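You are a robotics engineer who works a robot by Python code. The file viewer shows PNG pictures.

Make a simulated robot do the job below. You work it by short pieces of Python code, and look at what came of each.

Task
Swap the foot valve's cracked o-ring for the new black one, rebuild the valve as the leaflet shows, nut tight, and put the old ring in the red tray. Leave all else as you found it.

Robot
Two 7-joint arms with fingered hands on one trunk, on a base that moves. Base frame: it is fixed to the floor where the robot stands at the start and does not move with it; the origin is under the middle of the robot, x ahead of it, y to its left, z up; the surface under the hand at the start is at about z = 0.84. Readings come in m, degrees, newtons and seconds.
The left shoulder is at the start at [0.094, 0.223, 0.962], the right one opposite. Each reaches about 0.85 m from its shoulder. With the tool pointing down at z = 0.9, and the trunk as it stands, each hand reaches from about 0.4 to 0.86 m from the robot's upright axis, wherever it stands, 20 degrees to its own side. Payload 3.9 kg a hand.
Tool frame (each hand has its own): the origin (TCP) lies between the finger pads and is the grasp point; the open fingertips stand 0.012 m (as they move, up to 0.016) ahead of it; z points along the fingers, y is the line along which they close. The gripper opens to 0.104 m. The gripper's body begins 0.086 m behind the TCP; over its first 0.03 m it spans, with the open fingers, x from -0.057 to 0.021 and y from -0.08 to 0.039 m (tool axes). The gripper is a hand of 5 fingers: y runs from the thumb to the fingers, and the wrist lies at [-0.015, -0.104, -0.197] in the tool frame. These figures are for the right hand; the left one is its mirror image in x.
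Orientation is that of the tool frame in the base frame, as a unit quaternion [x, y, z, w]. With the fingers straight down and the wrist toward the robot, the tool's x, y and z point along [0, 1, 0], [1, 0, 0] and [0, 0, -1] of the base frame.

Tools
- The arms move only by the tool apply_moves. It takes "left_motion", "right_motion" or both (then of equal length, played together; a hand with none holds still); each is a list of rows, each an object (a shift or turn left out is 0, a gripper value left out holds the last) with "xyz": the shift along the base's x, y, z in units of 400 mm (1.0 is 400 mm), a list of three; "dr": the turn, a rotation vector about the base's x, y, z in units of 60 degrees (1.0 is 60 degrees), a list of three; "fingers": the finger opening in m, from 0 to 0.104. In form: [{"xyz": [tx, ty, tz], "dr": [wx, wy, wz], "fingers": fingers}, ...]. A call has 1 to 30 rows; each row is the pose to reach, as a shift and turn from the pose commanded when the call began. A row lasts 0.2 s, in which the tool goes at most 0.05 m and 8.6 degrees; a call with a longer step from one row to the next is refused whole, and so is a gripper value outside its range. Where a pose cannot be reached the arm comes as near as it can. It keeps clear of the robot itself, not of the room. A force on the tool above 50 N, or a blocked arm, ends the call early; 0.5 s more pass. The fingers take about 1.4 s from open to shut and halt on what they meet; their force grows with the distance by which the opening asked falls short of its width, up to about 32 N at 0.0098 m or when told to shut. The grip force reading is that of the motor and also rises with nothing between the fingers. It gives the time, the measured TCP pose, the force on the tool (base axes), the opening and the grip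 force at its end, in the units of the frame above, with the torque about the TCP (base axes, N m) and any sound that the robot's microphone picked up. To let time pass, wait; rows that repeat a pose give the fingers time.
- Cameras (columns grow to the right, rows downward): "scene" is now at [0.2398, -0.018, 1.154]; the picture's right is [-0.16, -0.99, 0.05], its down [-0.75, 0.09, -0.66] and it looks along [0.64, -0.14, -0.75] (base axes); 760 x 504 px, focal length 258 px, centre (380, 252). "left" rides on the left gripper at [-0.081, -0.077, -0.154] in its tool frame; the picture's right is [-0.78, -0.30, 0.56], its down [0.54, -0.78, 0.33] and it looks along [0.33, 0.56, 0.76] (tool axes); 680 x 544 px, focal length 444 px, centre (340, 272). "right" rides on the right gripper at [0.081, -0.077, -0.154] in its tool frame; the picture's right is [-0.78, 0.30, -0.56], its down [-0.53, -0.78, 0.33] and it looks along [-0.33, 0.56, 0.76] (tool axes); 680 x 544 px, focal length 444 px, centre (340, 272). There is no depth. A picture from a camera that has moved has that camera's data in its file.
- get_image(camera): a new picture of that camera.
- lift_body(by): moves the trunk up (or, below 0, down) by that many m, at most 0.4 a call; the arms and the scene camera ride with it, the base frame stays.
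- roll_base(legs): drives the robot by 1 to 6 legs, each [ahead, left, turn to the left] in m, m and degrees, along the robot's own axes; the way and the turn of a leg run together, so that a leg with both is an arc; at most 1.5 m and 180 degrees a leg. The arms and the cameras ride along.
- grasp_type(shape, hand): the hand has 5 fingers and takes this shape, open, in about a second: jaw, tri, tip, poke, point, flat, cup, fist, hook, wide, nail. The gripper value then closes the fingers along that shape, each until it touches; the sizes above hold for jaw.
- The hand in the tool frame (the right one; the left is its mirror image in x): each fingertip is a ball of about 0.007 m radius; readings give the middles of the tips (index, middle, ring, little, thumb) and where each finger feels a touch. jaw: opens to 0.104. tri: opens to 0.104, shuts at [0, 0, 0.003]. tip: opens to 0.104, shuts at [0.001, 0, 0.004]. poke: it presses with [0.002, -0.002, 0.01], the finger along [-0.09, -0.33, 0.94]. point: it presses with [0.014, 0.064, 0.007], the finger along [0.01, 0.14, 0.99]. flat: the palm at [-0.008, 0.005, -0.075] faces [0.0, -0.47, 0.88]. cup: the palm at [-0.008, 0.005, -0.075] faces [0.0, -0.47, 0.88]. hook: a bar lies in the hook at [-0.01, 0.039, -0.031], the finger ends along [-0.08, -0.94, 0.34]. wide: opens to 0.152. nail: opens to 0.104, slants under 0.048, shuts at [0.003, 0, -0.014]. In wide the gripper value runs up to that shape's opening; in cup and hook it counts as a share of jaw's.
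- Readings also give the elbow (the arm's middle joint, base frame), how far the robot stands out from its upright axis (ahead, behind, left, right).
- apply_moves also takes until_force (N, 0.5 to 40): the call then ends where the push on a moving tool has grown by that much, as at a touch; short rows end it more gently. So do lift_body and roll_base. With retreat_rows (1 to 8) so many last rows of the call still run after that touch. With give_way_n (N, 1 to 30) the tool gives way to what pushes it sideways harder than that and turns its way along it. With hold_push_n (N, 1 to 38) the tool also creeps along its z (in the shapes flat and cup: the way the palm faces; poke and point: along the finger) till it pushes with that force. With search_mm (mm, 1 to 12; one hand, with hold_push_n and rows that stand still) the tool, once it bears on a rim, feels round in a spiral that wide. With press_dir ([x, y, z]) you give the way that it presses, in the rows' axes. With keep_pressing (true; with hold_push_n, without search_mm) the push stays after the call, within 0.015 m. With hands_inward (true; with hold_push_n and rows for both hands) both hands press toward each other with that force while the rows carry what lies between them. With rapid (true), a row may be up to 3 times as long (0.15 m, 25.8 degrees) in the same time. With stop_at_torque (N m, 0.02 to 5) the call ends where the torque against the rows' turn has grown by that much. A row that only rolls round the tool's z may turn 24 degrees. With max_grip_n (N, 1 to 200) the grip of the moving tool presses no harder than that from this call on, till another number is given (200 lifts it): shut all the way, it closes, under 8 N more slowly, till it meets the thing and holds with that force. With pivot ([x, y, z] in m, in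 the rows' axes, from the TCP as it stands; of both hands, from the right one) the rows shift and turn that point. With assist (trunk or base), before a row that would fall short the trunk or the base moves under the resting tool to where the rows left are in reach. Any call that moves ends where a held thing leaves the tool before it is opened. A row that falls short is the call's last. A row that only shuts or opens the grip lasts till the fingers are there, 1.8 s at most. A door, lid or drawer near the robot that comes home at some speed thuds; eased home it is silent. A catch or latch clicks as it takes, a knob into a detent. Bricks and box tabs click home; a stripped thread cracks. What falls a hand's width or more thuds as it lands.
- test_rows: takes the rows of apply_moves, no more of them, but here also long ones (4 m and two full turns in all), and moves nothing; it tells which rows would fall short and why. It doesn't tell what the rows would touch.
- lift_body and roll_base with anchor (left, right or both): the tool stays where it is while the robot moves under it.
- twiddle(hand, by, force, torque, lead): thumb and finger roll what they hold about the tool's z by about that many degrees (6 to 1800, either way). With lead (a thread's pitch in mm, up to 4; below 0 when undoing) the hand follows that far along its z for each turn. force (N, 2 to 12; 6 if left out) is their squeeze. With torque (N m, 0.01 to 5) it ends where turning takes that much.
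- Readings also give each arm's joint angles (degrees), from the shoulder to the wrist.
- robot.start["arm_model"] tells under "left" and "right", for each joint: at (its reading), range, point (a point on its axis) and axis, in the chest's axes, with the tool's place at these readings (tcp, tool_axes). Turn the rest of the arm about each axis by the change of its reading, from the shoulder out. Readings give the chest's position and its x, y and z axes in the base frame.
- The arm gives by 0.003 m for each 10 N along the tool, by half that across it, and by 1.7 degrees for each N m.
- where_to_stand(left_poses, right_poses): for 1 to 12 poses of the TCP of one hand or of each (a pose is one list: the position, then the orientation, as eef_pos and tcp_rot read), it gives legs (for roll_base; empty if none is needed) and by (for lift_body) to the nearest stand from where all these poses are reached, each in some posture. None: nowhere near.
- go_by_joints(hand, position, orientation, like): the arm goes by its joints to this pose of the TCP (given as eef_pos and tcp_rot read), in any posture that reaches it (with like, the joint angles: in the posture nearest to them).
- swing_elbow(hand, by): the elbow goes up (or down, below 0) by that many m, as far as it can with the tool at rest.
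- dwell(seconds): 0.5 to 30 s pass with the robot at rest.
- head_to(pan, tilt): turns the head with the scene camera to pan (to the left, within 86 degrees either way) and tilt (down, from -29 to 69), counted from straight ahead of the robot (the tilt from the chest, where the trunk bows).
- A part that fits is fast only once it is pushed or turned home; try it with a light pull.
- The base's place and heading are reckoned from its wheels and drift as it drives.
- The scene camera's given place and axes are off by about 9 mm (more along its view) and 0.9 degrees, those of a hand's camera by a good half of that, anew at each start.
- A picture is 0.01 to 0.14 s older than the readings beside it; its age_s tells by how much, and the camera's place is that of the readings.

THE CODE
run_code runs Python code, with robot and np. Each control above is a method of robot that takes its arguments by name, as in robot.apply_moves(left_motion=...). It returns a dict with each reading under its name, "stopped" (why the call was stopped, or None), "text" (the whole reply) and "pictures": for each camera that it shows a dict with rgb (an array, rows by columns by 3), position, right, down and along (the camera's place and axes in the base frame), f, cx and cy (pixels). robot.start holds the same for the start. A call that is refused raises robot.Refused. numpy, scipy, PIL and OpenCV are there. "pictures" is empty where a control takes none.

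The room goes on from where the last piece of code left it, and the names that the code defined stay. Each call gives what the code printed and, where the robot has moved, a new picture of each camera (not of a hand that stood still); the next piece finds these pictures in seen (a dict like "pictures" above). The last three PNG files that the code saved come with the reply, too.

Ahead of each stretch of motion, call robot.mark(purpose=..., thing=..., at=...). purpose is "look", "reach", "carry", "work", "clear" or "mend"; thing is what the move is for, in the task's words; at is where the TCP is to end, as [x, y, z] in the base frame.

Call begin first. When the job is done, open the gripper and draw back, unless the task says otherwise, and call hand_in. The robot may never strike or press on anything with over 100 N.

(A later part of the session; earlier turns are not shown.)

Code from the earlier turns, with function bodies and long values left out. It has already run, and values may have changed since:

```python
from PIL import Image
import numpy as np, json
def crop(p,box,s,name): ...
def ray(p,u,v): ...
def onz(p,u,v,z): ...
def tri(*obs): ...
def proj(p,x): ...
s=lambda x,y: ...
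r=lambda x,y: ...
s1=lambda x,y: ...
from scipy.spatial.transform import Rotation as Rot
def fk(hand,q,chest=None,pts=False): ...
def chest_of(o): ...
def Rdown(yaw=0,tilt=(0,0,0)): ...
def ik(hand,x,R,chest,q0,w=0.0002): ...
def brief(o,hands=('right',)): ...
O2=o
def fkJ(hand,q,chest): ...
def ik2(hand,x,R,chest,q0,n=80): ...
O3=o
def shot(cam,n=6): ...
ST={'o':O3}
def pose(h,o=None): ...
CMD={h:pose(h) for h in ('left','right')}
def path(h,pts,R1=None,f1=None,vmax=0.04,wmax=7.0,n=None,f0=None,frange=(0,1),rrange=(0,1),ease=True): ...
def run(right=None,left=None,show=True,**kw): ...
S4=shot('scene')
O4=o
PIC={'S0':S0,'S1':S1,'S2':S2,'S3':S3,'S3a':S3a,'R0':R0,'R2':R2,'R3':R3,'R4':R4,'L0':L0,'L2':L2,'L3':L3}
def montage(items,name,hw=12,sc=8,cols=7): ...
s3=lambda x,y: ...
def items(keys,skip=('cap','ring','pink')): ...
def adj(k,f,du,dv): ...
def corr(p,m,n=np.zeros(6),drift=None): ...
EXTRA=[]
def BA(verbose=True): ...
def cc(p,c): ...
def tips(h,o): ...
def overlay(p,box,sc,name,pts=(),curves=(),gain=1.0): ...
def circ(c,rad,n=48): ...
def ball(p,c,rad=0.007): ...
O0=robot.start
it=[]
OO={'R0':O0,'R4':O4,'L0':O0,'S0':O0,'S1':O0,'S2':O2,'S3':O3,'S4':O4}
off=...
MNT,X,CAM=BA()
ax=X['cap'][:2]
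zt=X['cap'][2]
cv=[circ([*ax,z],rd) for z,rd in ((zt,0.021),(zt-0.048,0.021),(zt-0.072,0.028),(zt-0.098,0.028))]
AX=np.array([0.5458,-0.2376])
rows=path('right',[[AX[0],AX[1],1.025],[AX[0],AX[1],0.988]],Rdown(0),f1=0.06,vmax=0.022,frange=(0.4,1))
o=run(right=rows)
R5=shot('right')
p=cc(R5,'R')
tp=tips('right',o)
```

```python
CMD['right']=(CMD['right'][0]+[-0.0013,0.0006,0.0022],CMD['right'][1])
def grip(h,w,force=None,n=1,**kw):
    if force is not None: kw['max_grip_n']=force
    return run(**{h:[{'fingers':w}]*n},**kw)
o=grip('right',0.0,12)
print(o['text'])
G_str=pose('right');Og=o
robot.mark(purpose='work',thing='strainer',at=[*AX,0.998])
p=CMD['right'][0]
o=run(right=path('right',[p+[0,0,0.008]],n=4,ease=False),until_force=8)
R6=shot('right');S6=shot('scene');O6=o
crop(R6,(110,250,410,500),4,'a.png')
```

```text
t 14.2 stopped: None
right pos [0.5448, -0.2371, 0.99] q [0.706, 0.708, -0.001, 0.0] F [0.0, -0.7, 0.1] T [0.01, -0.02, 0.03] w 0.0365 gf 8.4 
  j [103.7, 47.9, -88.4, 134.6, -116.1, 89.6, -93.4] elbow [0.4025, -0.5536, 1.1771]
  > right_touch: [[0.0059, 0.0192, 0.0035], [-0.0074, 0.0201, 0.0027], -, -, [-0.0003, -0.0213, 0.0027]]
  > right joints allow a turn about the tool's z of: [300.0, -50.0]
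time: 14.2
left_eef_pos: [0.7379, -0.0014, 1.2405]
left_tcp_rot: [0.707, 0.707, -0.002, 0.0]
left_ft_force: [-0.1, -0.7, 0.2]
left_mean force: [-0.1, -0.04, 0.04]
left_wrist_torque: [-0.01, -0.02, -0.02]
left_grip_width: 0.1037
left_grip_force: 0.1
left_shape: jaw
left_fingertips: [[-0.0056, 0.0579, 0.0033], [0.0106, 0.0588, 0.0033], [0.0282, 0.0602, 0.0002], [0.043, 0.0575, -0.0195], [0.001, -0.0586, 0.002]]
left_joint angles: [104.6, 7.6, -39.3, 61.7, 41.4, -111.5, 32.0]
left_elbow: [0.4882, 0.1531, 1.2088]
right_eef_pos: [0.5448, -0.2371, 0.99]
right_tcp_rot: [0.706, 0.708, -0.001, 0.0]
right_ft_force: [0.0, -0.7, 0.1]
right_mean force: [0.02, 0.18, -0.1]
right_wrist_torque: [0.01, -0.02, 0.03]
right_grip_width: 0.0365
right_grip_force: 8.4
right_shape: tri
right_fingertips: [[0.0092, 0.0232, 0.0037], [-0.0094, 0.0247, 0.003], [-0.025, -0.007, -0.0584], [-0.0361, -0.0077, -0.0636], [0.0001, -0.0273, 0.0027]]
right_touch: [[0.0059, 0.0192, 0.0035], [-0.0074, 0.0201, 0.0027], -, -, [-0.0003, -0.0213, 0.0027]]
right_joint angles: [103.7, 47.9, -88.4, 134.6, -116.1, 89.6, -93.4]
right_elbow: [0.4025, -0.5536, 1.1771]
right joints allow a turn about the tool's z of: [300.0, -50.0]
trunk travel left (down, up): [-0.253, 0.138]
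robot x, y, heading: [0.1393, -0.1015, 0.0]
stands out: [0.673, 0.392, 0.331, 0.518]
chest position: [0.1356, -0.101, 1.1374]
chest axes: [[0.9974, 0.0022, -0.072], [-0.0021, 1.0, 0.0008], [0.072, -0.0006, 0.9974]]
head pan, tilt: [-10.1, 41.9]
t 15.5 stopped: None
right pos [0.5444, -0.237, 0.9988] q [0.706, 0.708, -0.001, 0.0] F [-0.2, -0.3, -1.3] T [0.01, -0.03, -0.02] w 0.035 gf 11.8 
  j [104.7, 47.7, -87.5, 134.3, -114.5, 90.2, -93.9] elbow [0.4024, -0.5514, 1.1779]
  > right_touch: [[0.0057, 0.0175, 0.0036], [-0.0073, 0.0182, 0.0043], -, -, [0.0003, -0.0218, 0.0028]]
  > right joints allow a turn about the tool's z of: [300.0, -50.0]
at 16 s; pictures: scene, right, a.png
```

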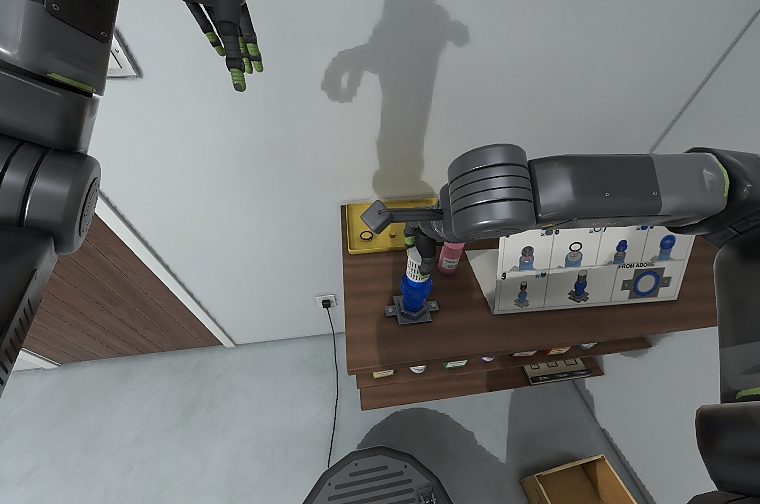

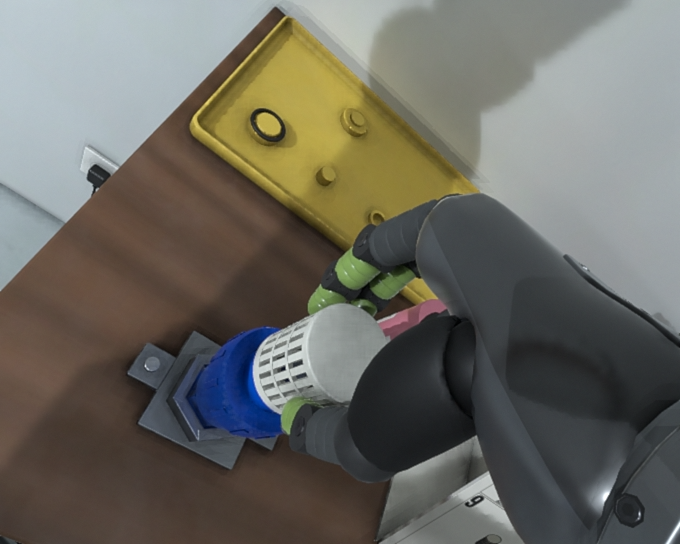

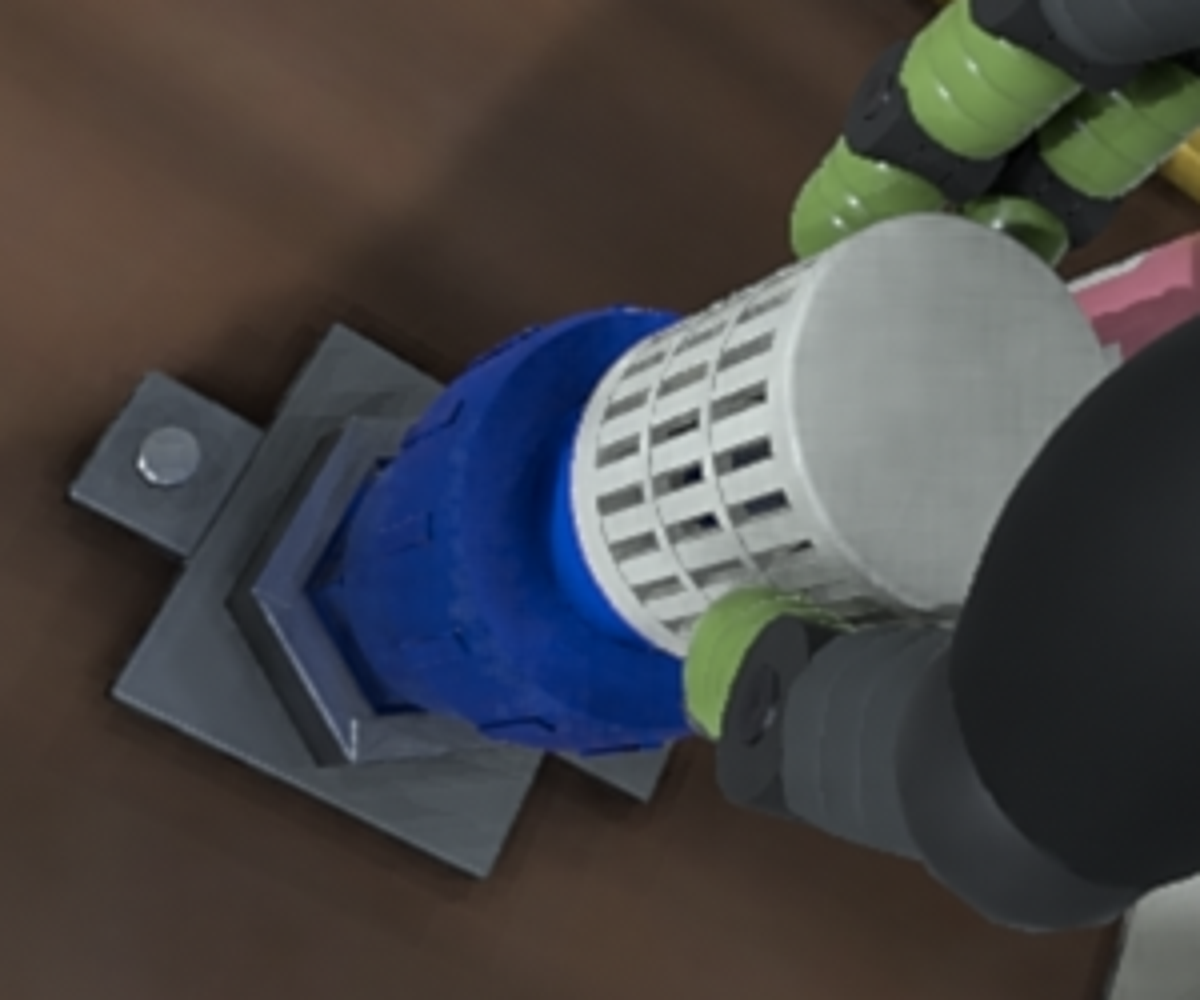

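```python
def side(items,name):
    ims=[]
    for p,box,sc,kw in items:
        overlay(p,box,sc,'_t.png',**kw);ims.append(Image.open('_t.png').copy())
    M=Image.new('RGB',(sum(i.width for i in ims)+4*len(ims),max(i.height for i in ims)),'white');x=0
    for i in ims: M.paste(i,(x,0));x+=i.width+4
    M.save(name)
    import os;os.remove('_t.png')
cv=[circ([*AX,0.9365],0.028),circ([*AX,0.958],0.0213)]
side([(cc(R5,'R'),(160,300,320,460),5,dict(curves=cv,gain=1.5)),(cc(R6,'R'),(160,300,320,460),5,dict(curves=cv,gain=1.5))],'a.png')
side([(cc(S4,'S'),(380,240,450,330),10,dict(curves=cv)),(cc(S6,'S'),(380,240,450,330),10,dict(curves=cv))],'b.png')
```

```text
at 16 s; pictures: a.png, b.png
```

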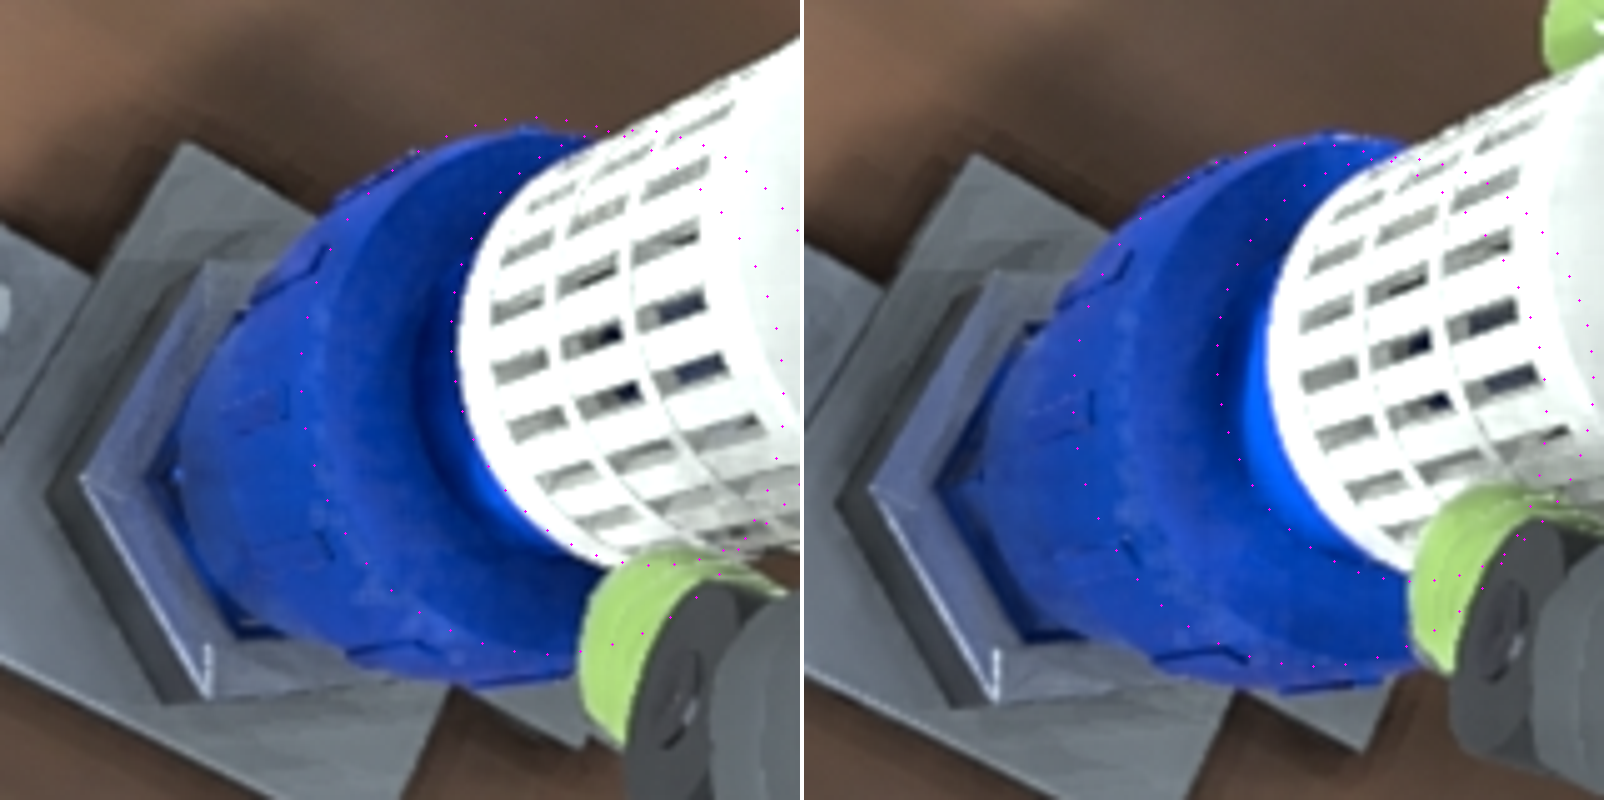

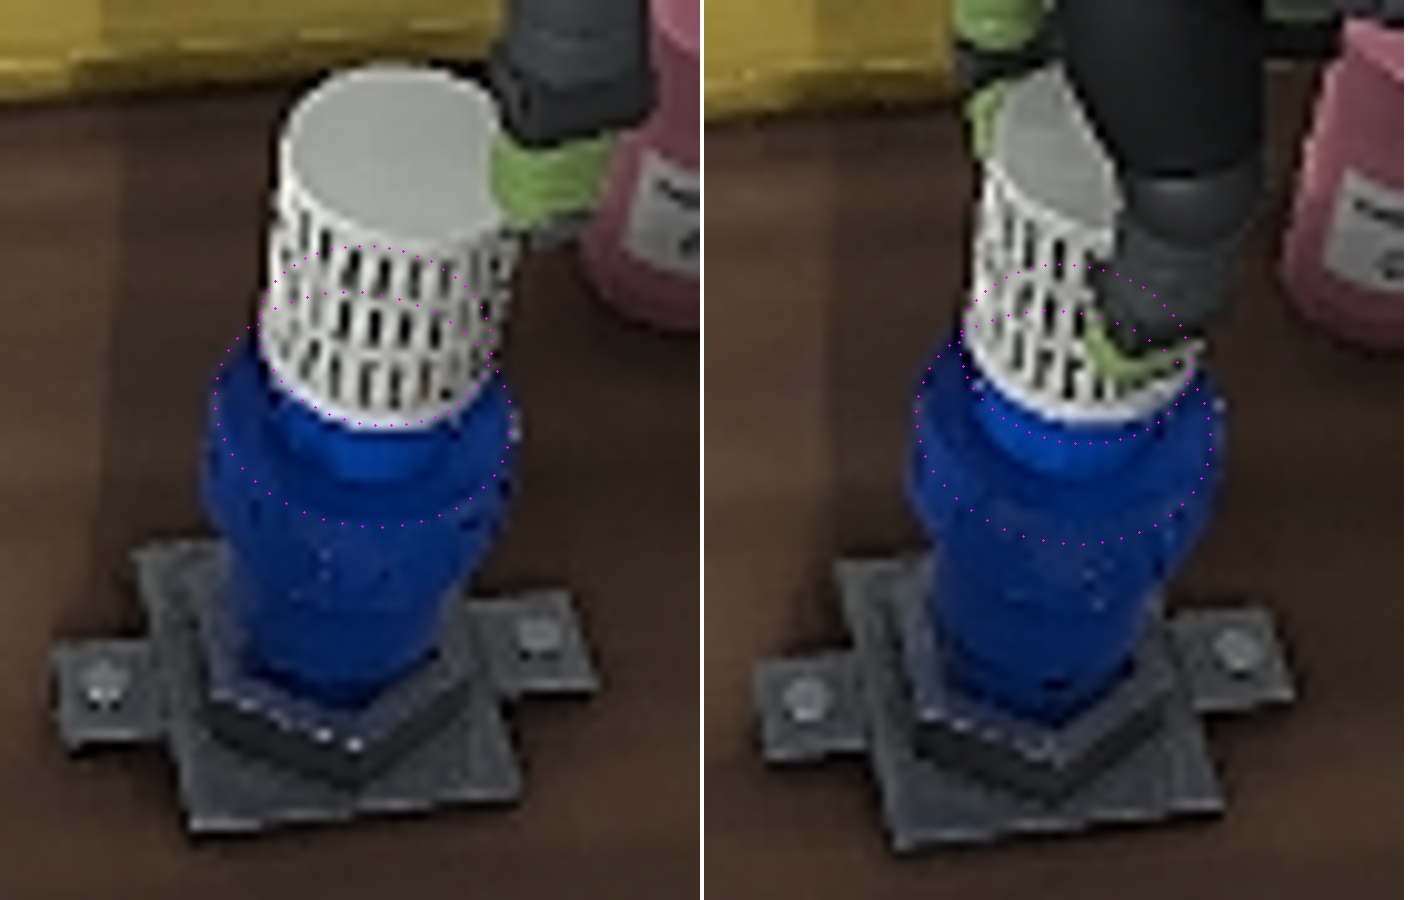

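```python
def Rside(psi,tau):
    ps,ta=np.radians([psi,tau]);z=np.array([np.cos(ps)*np.cos(ta),np.sin(ps)*np.cos(ta),-np.sin(ta)]);y=np.array([-np.sin(ps),np.cos(ps),0])
    return np.array([np.cross(y,z),y,z]).T
o=ST['o'];Cn=chest_of(o);CMD['left']=pose('left')
for psi,tau in ((-75,15),(-90,15),(-105,15),(-90,20),(-105,20)):
    R=Rside(psi,tau);g=np.array([*AX,0.925])
    q,e,ps=ik2('left',g,R,Cn,o['left_joint angles'])
    print(psi,tau,np.round(q),round(e,4),'elbow',ps[3],'j5',ps[4],'j6',ps[5],'cam',g+R@[-0.081,-0.077,-0.154])
    rows=path('left',[[0.62,-0.06,1.05],g-0.085*R[:,2],g],R,f1=0.085,rrange=(0,0.7))
    print('  ',len(rows),robot.test_rows(left_motion=rows)['text'][:400])
```

```text
-75 15 [ 12.   4. -47. 121. -10. -47.  98.] 0.0002 elbow [0.2296 0.1285 0.8116] j5 [0.2887 0.0584 0.8484] j6 [ 0.3946 -0.0767  0.9615] cam [ 0.4383 -0.1341  1.0431]
   20 every row is in reach
left fingertips at the last pose, as now bent (base frame): [[0.602, -0.225, 0.931], [0.602, -0.222, 0.914], [0.601, -0.214, 0.899], [0.592, -0.193, 0.889], [0.488, -0.254, 0.925]]
-90 15 [ 14.   4. -38. 118.  24. -46.  70.] 0.0001 elbow [0.2434 0.1329 0.8145] j5 [0.3138 0.0735 0.8503] j6 [ 0.4413 -0.0432  0.9615] cam [ 0.4688 -0.1098  1.0431]
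   20 every row is in reach
left fingertips at the last pose, as now bent (base frame): [[0.603, -0.241, 0.931], [0.604, -0.237, 0.914], [0.605, -0.229, 0.899], [0.601, -0.207, 0.889], [0.486, -0.238, 0.925]]
-105 15 [ 18.   1. -29. 110.  52. -54.  45.] 0.0 elbow [0.2679 0.1199 0.8208] j5 [0.3477 0.0722 0.8543] j6 [ 0.4952 -0.0228  0.9615] cam [ 0.5045 -0.0942  1.0431]
   20 every row is in reach
left fingertips at the last pose, as now bent (base frame): [[0.6, -0.255, 0.931], [0.601, -0.252, 0.914], [0.604, -0.245, 0.899], [0.607, -0.222, 0.889], [0.487, -0.223, 0.925]]
-90 20 [ 17.   4. -39. 119.  20. -52.  72.] 0.0 elbow [0.2597 0.1355 0.8186] j5 [0.3256 0.0738 0.859 ] j6 [ 0.4414 -0.0471  0.9783] cam [ 0.4688 -0.1206  1.0538]
   18 every row is in reach
left fingertips at the last pose, as now bent (base frame): [[0.603, -0.241, 0.93], [0.604, -0.236, 0.914], [0.605, -0.227, 0.899], [0.601, -0.204, 0.892], [0.486, -0.238, 0.925]]
-105 20 [ 20.   2. -31. 112.  47. -58.  48.] 0.0 elbow [0.2809 0.1244 0.825 ] j5 [0.3569 0.074  0.863 ] j6 [ 0.4942 -0.0266  0.9783] cam [ 0.5017 -0.1046  1.0538]
   19 every row is in reach
left fingertips at the last pose, as now bent (base frame): [[0.6, -0.256, 0.93], [0.602, -0.251, 0.914], [0.605, -0.242, 0.899], [0.608, -0.219, 0.892], [0.487, -0.223, 0.925]]
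at 16 s; pictures: scene
```

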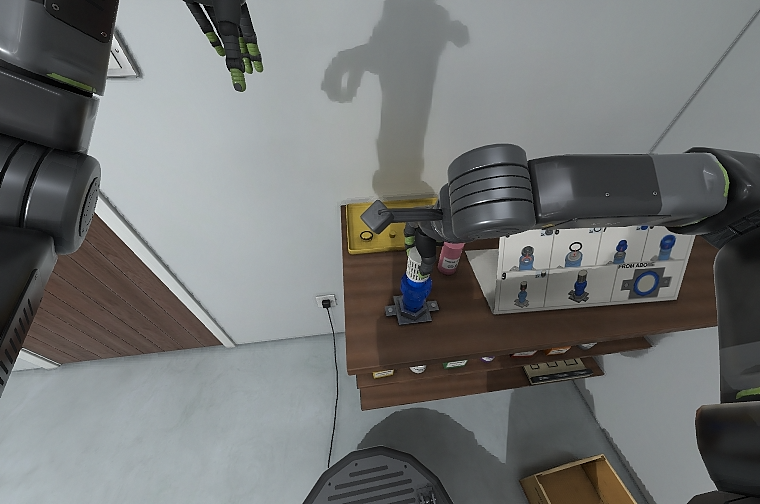

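```python
RLs=Rside(-90,15);gL=np.array([*AX,0.925]);preL=gL-0.06*RLs[:,2]
rowsL=path('left',[[0.61,-0.06,1.04],gL-0.11*RLs[:,2]+[0.004,0,0.008],preL],RLs,f1=0.088,rrange=(0,0.8))
def rowposes(h,rows):
    p0,Ra=CMD[h];return [(p0+0.4*np.array(w['xyz']),Rot.from_rotvec(np.radians(60*np.array(w['dr']))).as_matrix()@Ra) for w in rows]
cr=np.array(R6['position'])
print(min(np.linalg.norm(p+R@[-0.081,-0.077,-0.154]-cr) for p,R in rowposes('left',rowsL)),len(rowsL))
rowsR=path('right',[CMD['right'][0]-[0,0,0.008]],n=5)
robot.mark(purpose='reach',thing='valve nut (to hold the valve down)',at=list(preL))
o=run(right=rowsR,left=rowsL)
L7=shot('left');S7=shot('scene');R7=shot('right');O7=o
p=cc(L7,'L');tp=tips('left',o)
overlay(p,(200,150,680,544),3,'a.png',pts=list(tp),curves=cv+[circ([*AX,0.911],0.028),circ(X['cap'],0.0213)])
```

```text
0.14072452314483153 17
t 20.1 stopped: None
right pos [0.5448, -0.2378, 0.99] q [0.706, 0.708, -0.001, 0.0] F [-0.6, 0.2, -1.6] T [-0.01, -0.01, 0.01] w 0.035 gf 12.0 
  j [103.0, 47.8, -88.1, 134.4, -116.5, 89.7, -93.7] elbow [0.407, -0.5512, 1.1746]
left pos [0.5452, -0.177, 0.9413] q [0.56, 0.563, -0.428, 0.432] F [0.0, -0.1, 0.2] T [0.03, -0.02, -0.02] w 0.0849 gf 0.1 
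  j [15.7, 15.8, -34.9, 124.7, 30.9, -45.4, 74.6] elbow [0.2522, 0.2056, 0.8277]
  > right_touch: [[0.0056, 0.0184, 0.0036], [-0.0082, 0.0185, 0.0042], -, -, [0.0, -0.0219, 0.0028]]
  > left joints allow a turn about the tool's z of: [330.0, -120.0]
  > right joints allow a turn about the tool's z of: [300.0, -50.0]
at 20 s; pictures: scene, right, left, a.png
```

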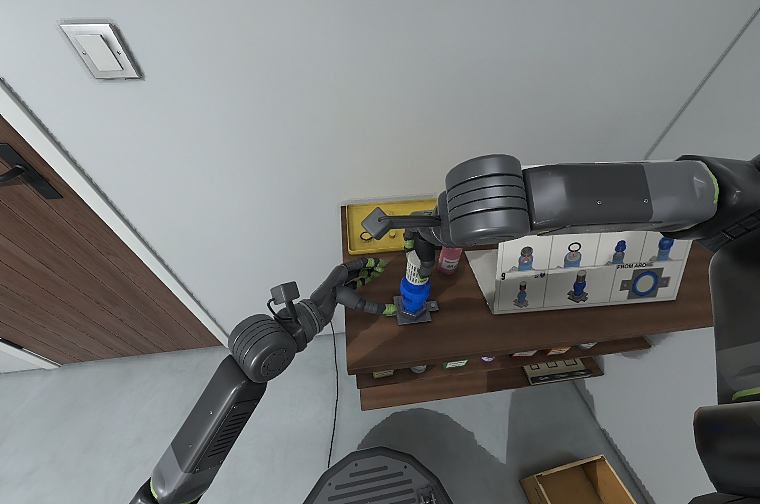

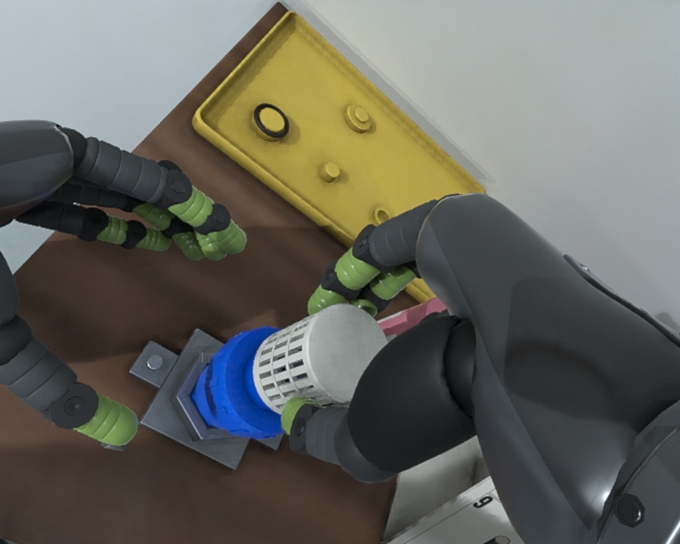

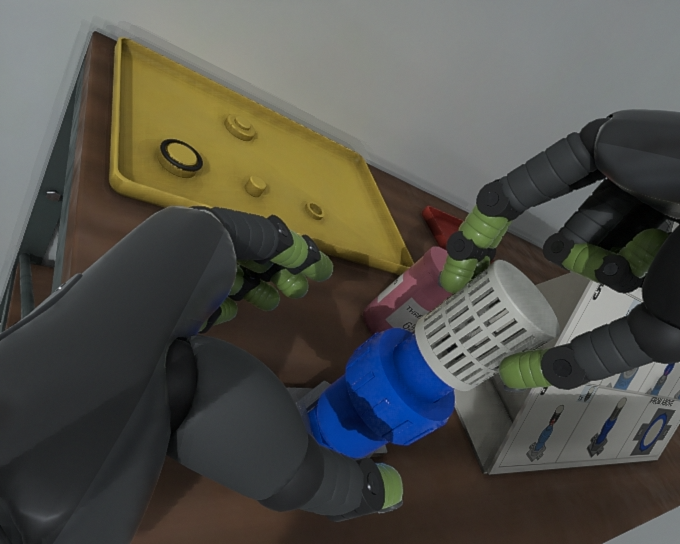

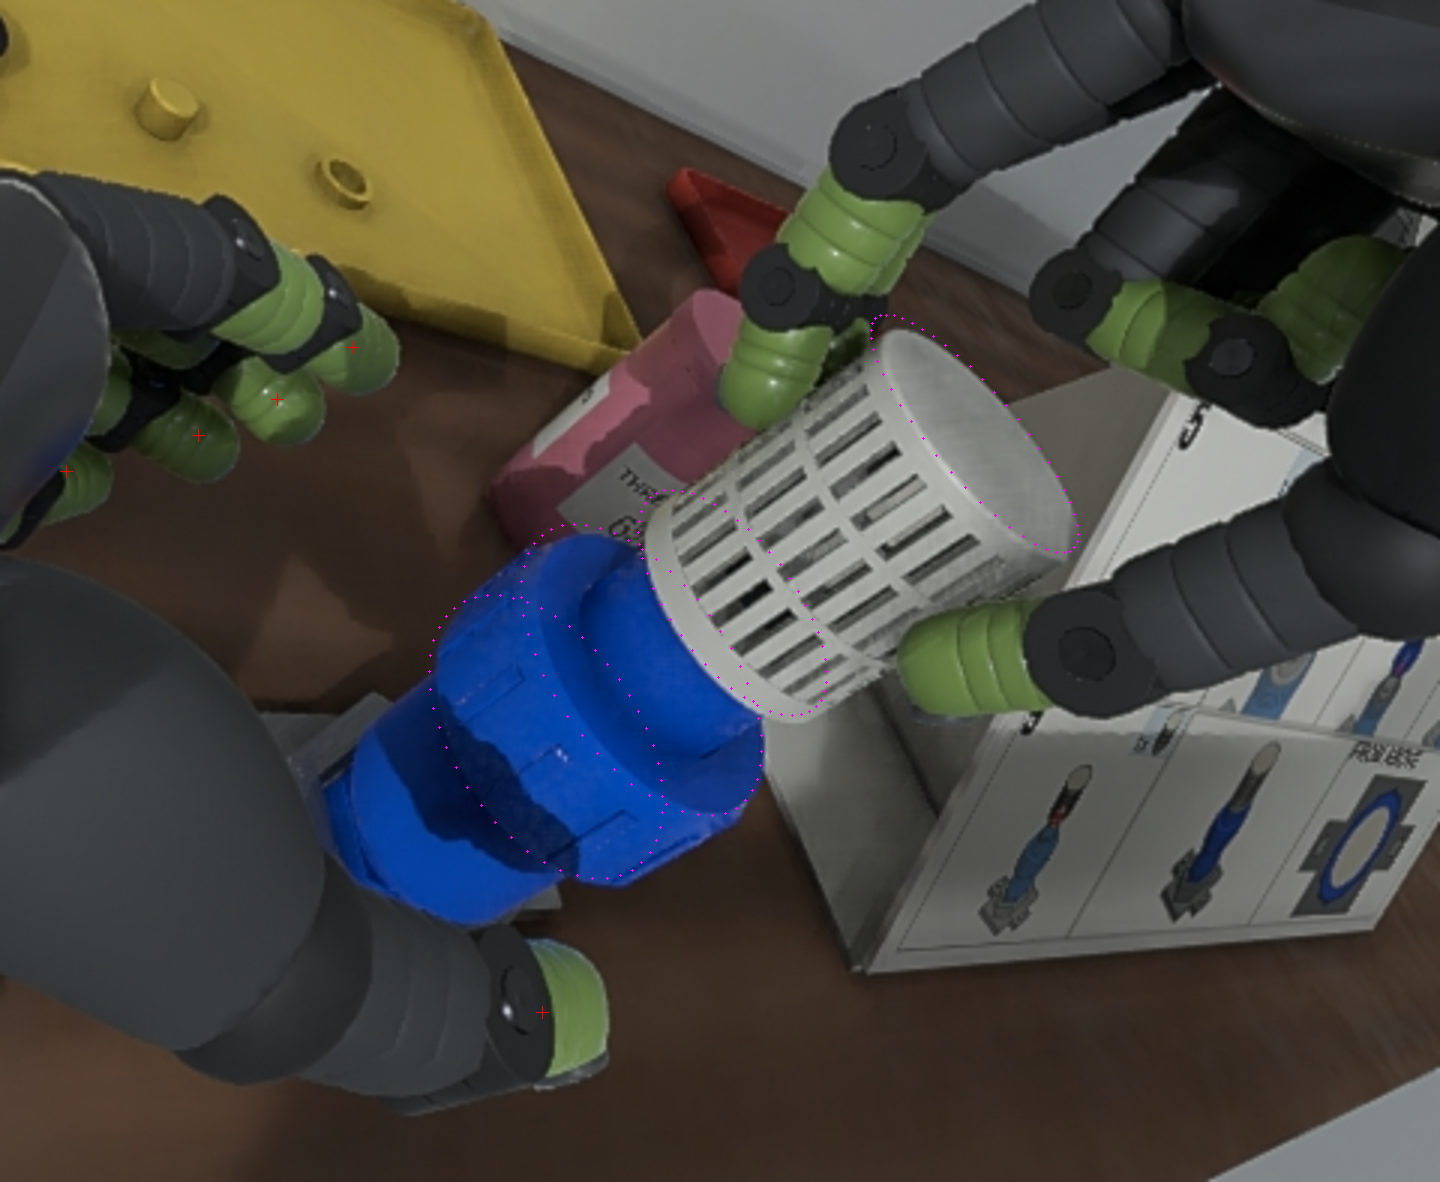

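```python
CMD['left']=pose('left')
gL=np.array([0.5452,-0.2376,0.925])
robot.mark(purpose='reach',thing='valve nut (to hold the valve down)',at=list(gL))
o=run(left=path('left',[gL],RLs,f1=0.075,vmax=0.02))
o=run(left=[{'fingers':0.0}],right=[{'fingers':0.0}],max_grip_n=24)
print(o['left_fingertips'],o.get('right_mean force'),o.get('left_mean force'))
L8=shot('left');O8=o
```

```text
t 21.3 stopped: None
left pos [0.5447, -0.2397, 0.9258] q [0.563, 0.56, -0.431, 0.429] F [0.8, -0.1, 0.2] T [0.0, 0.01, 0.02] w 0.0739 gf 0.1 
  j [18.8, 9.5, -43.3, 117.7, 20.8, -42.8, 80.0] elbow [0.2672, 0.1641, 0.8262]
  > right_touch: [[0.0061, 0.0184, 0.0042], [-0.0083, 0.0185, 0.0026], -, -, [-0.0012, -0.0221, 0.0026]]
  > left joints allow a turn about the tool's z of: [330.0, -50.0]
t 23.1 stopped: None
right pos [0.545, -0.238, 0.9902] q [0.706, 0.708, -0.001, 0.0] F [2.1, 0.1, -1.1] T [0.04, 0.05, 0.0] w 0.0311 gf 24.0 
  j [103.2, 47.8, -87.9, 134.4, -116.2, 89.7, -93.8] elbow [0.4031, -0.5541, 1.1733]
left pos [0.5444, -0.2397, 0.9272] q [0.563, 0.56, -0.431, 0.429] F [-1.7, -0.7, -0.4] T [0.02, -0.04, -0.03] w 0.0472 gf 24.2 
  j [18.8, 9.5, -43.3, 117.8, 20.7, -42.8, 80.0] elbow [0.2668, 0.1661, 0.8252]
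  > left_touch: [[-0.0057, 0.0283, 0.0025], [0.011, 0.0292, 0.0024], [0.0265, 0.0224, 0.0011], -, [0.0001, -0.0278, 0.0023]]
  > right_touch: [[0.0066, 0.0173, 0.0038], [-0.0083, 0.0189, 0.003], -, -, [-0.0013, -0.0202, 0.0025]]
  > left joints allow a turn about the tool's z of: [330.0, -50.0]
  > right joints allow a turn about the tool's z of: [300.0, -50.0]
[[-0.0059, 0.0317, 0.0044], [0.0112, 0.0334, 0.0043], [0.0272, 0.0283, 0.0], [0.0433, 0.0405, -0.0115], [0.0002, -0.0324, 0.0029]] [0.25, 0.19, -0.8] [-0.27, -0.27, 0.07]
at 23 s; pictures: scene, right, left
```

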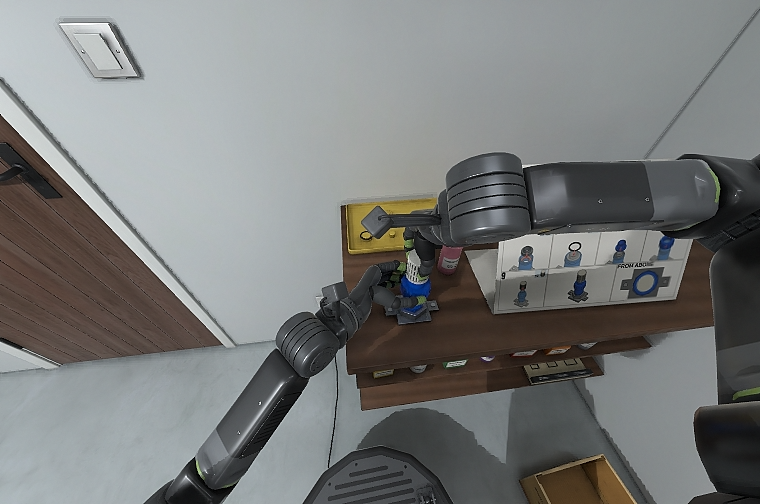

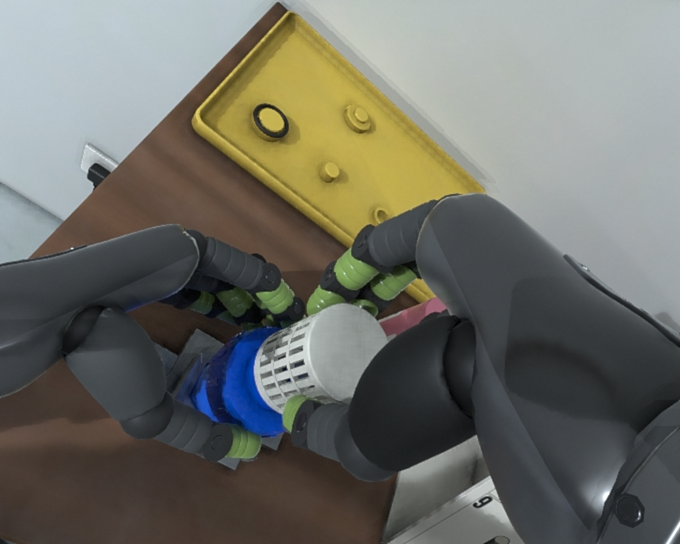

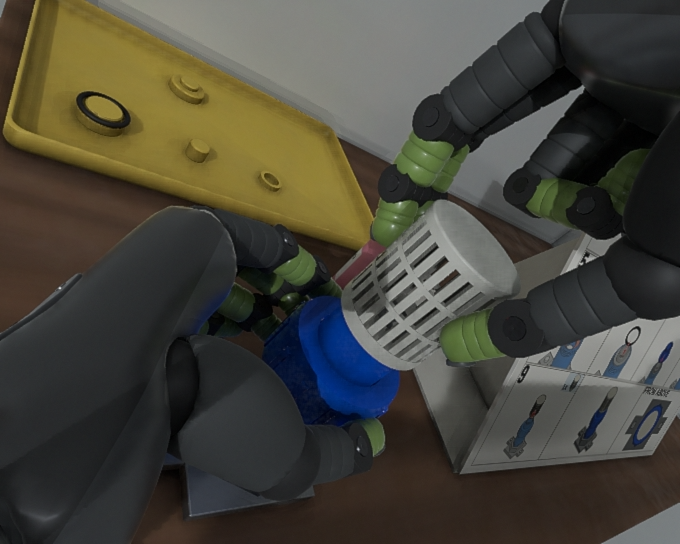

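```python
G_str=pose('right')
robot.mark(purpose='work',thing='strainer',at=[*AX,1.012])
p=CMD['right'][0]
o=run(right=path('right',[p+[0,0,0.022]],n=10,ease=False),until_force=15)
brief(o,('left',))
L9=shot('left');O9=o
side([(L8,(300,170,560,430),3,dict(gain=1.3)),(L9,(300,170,560,430),3,dict(gain=1.3))],'a.png')
```

```text
t 25.4 stopped: None
right pos [0.5443, -0.237, 1.013] q [0.706, 0.708, -0.001, 0.0] F [-0.2, 0.3, -0.7] T [0.01, 0.04, -0.02] w 0.0307 gf 24.1 
  j [105.7, 47.5, -85.6, 133.4, -112.2, 91.2, -95.1] elbow [0.4041, -0.5531, 1.1863]
  > left_touch: [[-0.0044, 0.0291, 0.0038], [0.0129, 0.029, 0.0033], [0.0273, 0.0224, 0.0004], -, [-0.0002, -0.0276, 0.0019]]
  > right_touch: [[0.0071, 0.0185, 0.0038], [-0.0094, 0.019, 0.003], -, -, [-0.0012, -0.021, 0.0031]]
  > right joints allow a turn about the tool's z of: [300.0, -50.0]
  > heard: pop
t 25.4 stopped: None
left pos [0.5464, -0.2399, 0.9254] q [0.562, 0.56, -0.432, 0.428] F [-0.1, -0.4, 1.0] T [0.01, -0.02, 0.0] w 0.0459 gf 23.7 
  j [18.9, 9.5, -43.2, 117.7, 21.0, -42.9, 80.1] elbow [0.2698, 0.1665, 0.8239]
  > left_touch: [[-0.0044, 0.0291, 0.0038], [0.0129, 0.029, 0.0033], [0.0273, 0.0224, 0.0004], -, [-0.0002, -0.0276, 0.0019]]
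  > right_touch: [[0.0071, 0.0185, 0.0038], [-0.0094, 0.019, 0.003], -, -, [-0.0012, -0.021, 0.0031]]
  > right joints allow a turn about the tool's z of: [300.0, -50.0]
  > heard: pop
at 25 s; pictures: scene, right, a.png
```

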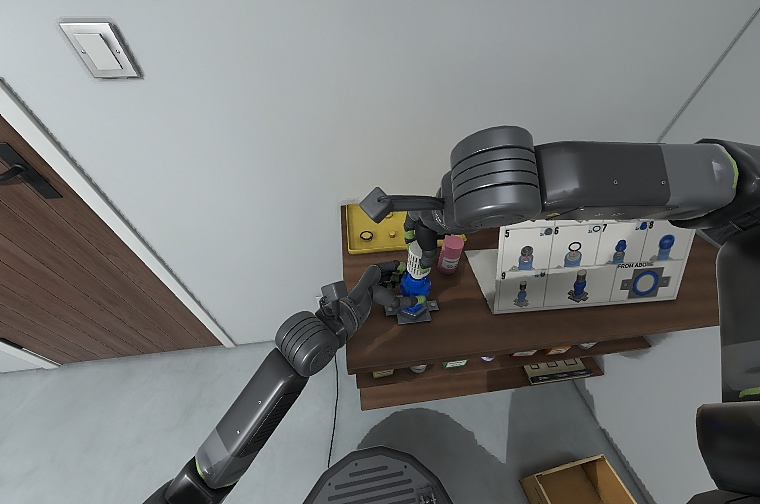

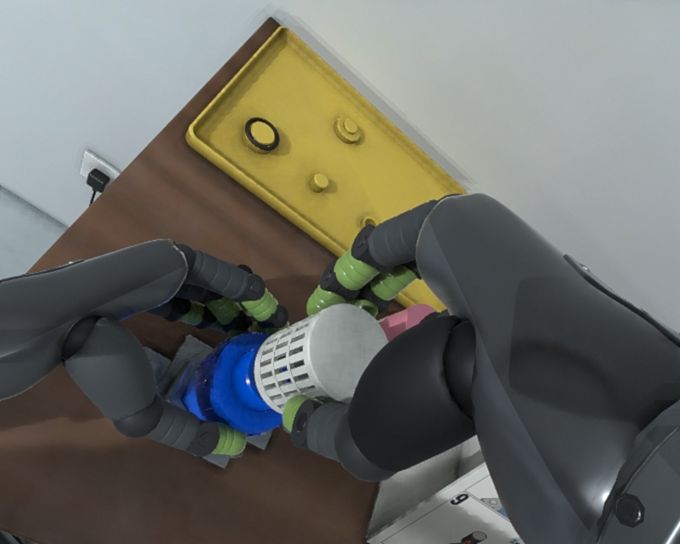

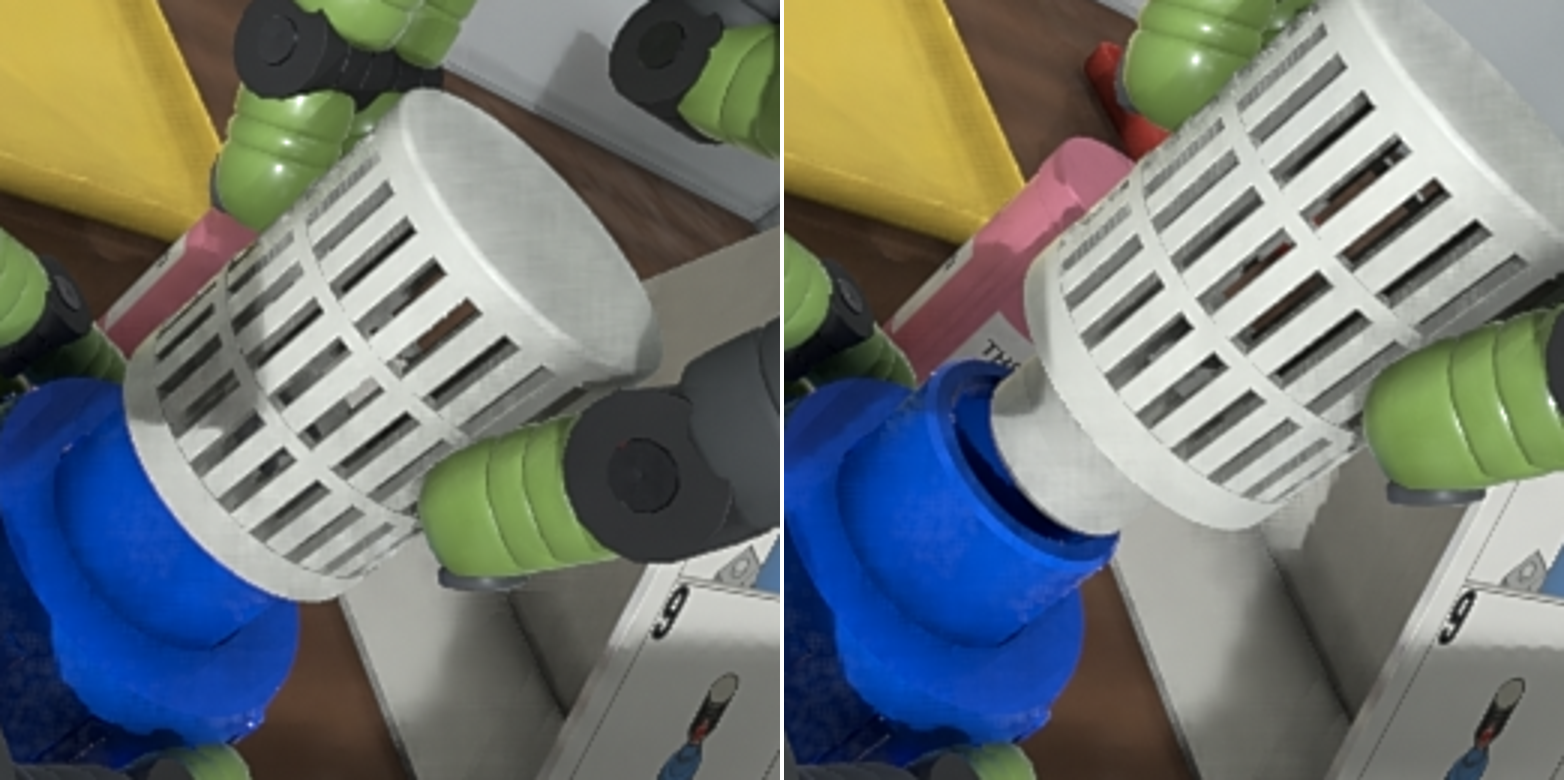

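```python
for k,p_ in (('L7',L7),('L8',L8),('R5',R5),('R7',R7),('S7',S7)): PIC[k]=p_
dz=pose('right')[0][2]-G_str[0][2];print('dz',dz)
p=cc(L9,'L');A2=np.array([0.5448,-0.2376])
overlay(p,(300,170,520,420),5,'a.png',curves=[circ([*A2,0.958],0.0165),circ([*A2,0.958],0.0125),circ([*A2,0.958+dz],0.0213),circ([*A2,0.958+dz-0.017],0.0122)],gain=1.3)
print('tray front rim',[onz(CAM['S3'],*s3(*q),0.852) for q in ((108,510),(1055,410))],'bench edge',[onz(CAM['S3'],*s3(*q),0.84) for q in ((60,640),(78,1100))])
print('red',[onz(CAM['R3'],*q,0.852) for q in ((342,280),(396,315),(328,306))],[onz(CAM['S0'],*s(*q)[1:],0.852) for q in ((880,158),(1075,152),(970,250))])
o=ST['o'];Cn=chest_of(o)
for x in ([0.67,-0.14,0.89],[0.675,-0.21,0.856],[0.69,-0.275,0.865],[0.7875,-0.17,0.856]):
    q,e,ps=ik2('right',np.array(x),Rdown(0),Cn,o['right_joint angles']);print(x,np.round(q),round(e,4),'elbow',ps[3],'j5',ps[4],'j6',ps[5])
```

```text
dz 0.02279999999999993
tray front rim [array([ 0.7361, -0.1174,  0.852 ]), array([ 0.732 , -0.4383,  0.852 ])] bench edge [array([ 0.6935, -0.098 ,  0.84  ]), array([ 0.5344, -0.0925,  0.84  ])]
red [array([ 0.8671, -0.5529,  0.852 ]), array([ 0.87 , -0.669,  0.852]), array([ 0.8123, -0.5461,  0.852 ])] [array([ 0.8724, -0.5542,  0.852 ]), array([ 0.8726, -0.6732,  0.852 ]), array([ 0.7708, -0.5424,  0.852 ])]
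[0.67, -0.14, 0.89] [  91.   25.  -96.  101. -130.   77.  -97.] 0.0 elbow [ 0.4749 -0.4424  1.1202] j5 [ 0.5171 -0.3537  1.1089] j6 [ 0.5655 -0.155   1.0873]
[0.675, -0.21, 0.856] [  88.   36.  -97.  104. -134.   70. -101.] 0.0 elbow [ 0.446  -0.4968  1.1031] j5 [ 0.4984 -0.4149  1.0854] j6 [ 0.5705 -0.225   1.0533]
[0.69, -0.275, 0.865] [  88.   44.  -96.  103. -131.   65. -110.] 0.0 elbow [ 0.4167 -0.5373  1.109 ] j5 [ 0.4823 -0.4652  1.0926] j6 [ 0.5855 -0.29    1.0623]
[0.7875, -0.17, 0.856] [  88.   19.  -95.   70. -126.   61. -117.] 0.0 elbow [ 0.4841 -0.4092  1.0982] j5 [ 0.5584 -0.3458  1.083 ] j6 [ 0.683  -0.185   1.0533]
at 25 s; pictures: a.png
```

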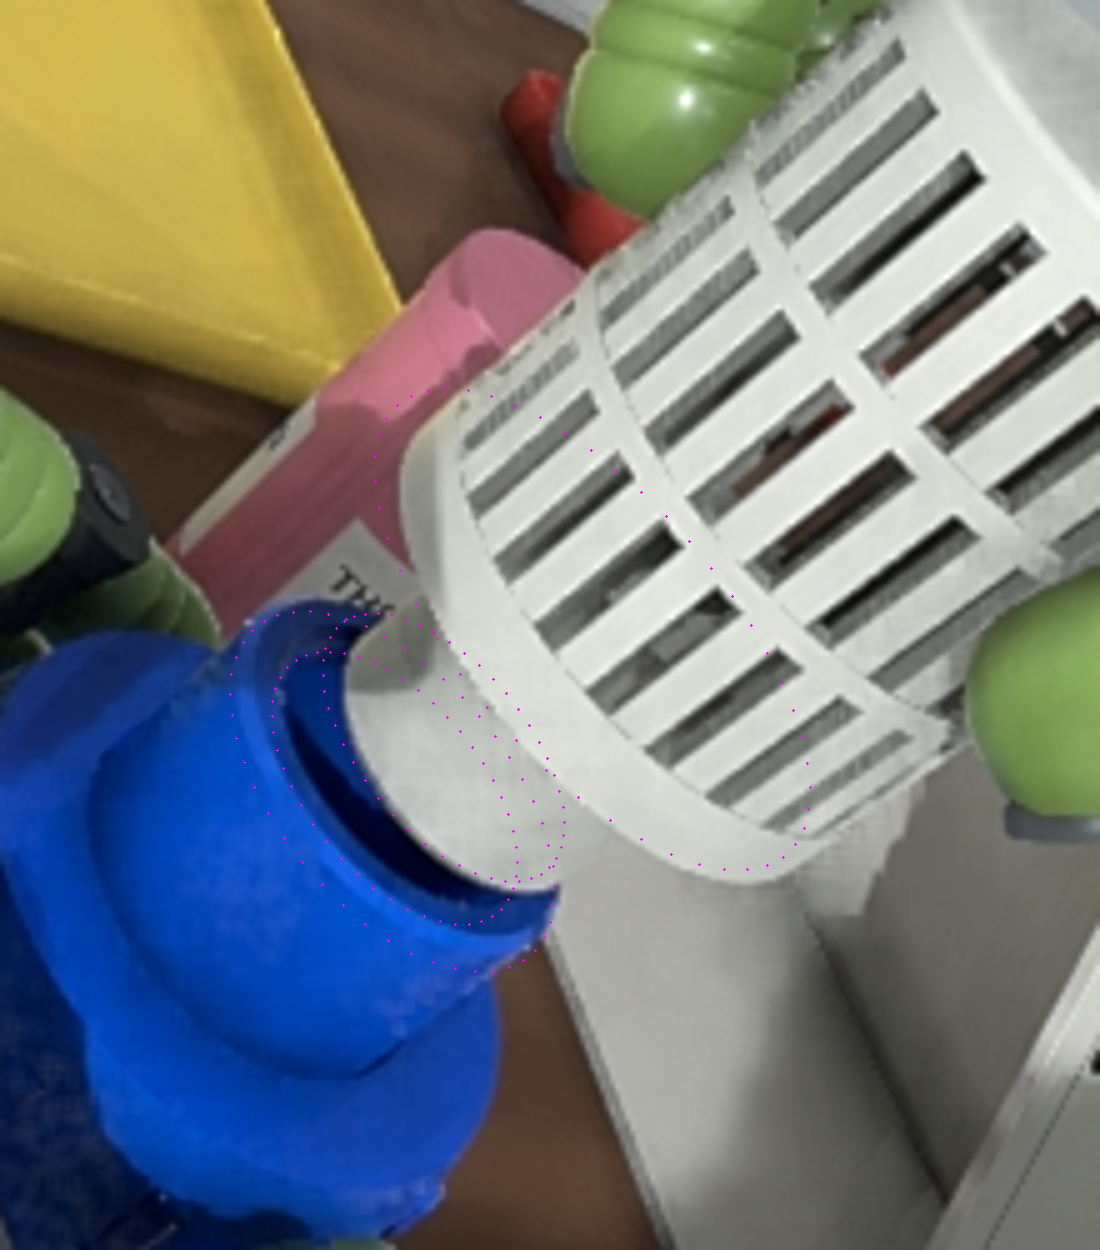

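```python
PS=np.array([0.665,-0.137]);PN=np.array([0.665,-0.201]);PT=np.array([0.68,-0.263])
robot.mark(purpose='carry',thing='strainer',at=[*PS,0.887])
pl=CMD['left'][0];pr=CMD['right'][0]
rowsL=[{'fingers':0.065},{'fingers':0.08},{'fingers':0.085}]+path('left',[pl-0.08*RLs[:,2],[0.515,0.0,0.985]],RLs,f1=0.085,f0=0.085,n=8)
rowsR=path('right',[pr+[0.0,0,0.025],[0.60,-0.20,1.04],[PS[0],PS[1]-0.002,0.96],[*PS,0.897]],Rdown(0),n=18)
print([np.round(p,3).tolist() for p,R in rowposes('right',rowsR)])
o=run(right=rowsR,left=rowsL)
o=run(right=path('right',[[*PS,0.882]],n=6,ease=False),until_force=2)
```

```text
[[0.544, -0.237, 1.024], [0.544, -0.237, 1.035], [0.546, -0.236, 1.038], [0.556, -0.23, 1.039], [0.573, -0.219, 1.04], [0.591, -0.206, 1.04], [0.605, -0.196, 1.039], [0.619, -0.184, 1.034], [0.633, -0.172, 1.023], [0.645, -0.16, 1.008], [0.656, -0.149, 0.992], [0.662, -0.142, 0.976], [0.665, -0.139, 0.961], [0.665, -0.138, 0.947], [0.665, -0.138, 0.932], [0.665, -0.137, 0.919], [0.665, -0.137, 0.907], [0.665, -0.137, 0.897]]
t 30.1 stopped: None
right pos [0.6636, -0.1363, 0.8967] q [0.706, 0.708, -0.001, 0.0] F [0.3, -0.1, 0.2] T [-0.01, -0.02, 0.02] w 0.0305 gf 24.4 
  j [93.2, 24.9, -96.4, 102.6, -129.2, 77.6, -95.9] elbow [0.4764, -0.4422, 1.1299]
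left pos [0.515, -0.0024, 0.9853] q [0.561, 0.561, -0.433, 0.428] F [0.2, -0.4, 0.0] T [0.03, 0.02, 0.0] w 0.0865 gf 0.0 
  j [9.4, 62.2, -21.1, 136.1, 66.9, -22.3, 74.4] elbow [0.2051, 0.4103, 0.9797]
  > right_touch: [[0.0066, 0.0175, 0.0035], [-0.0081, 0.0195, 0.003], -, -, [-0.0005, -0.0215, 0.0028]]
  > left joints allow a turn about the tool's z of: [10.0, -170.0]
  > right joints allow a turn about the tool's z of: [140.0, -50.0]
t 31.5 stopped: stopped in row 5 (right hand): the force on the tool changed by as much as was asked; the commanded pose now lies on the row's line, as far along as the tool got
right pos [0.6651, -0.1362, 0.8906] q [0.706, 0.708, -0.001, 0.0] F [-1.0, -1.9, -0.1] T [0.01, -0.01, -0.01] w 0.0305 gf 24.1 
  j [92.6, 24.8, -96.8, 102.3, -129.9, 77.1, -95.6] elbow [0.4765, -0.4424, 1.126]
  > right_touch: [[0.0062, 0.0182, 0.0036], [-0.0079, 0.0182, 0.0034], -, -, [-0.0011, -0.022, 0.0026]]
  > right joints allow a turn about the tool's z of: [140.0, -50.0]
  > stopped in row 5 (right hand): the force on the tool changed by as much as was asked; the commanded pose now lies on the row's line, as far along as the tool got
at 32 s; pictures: scene, right, left
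```

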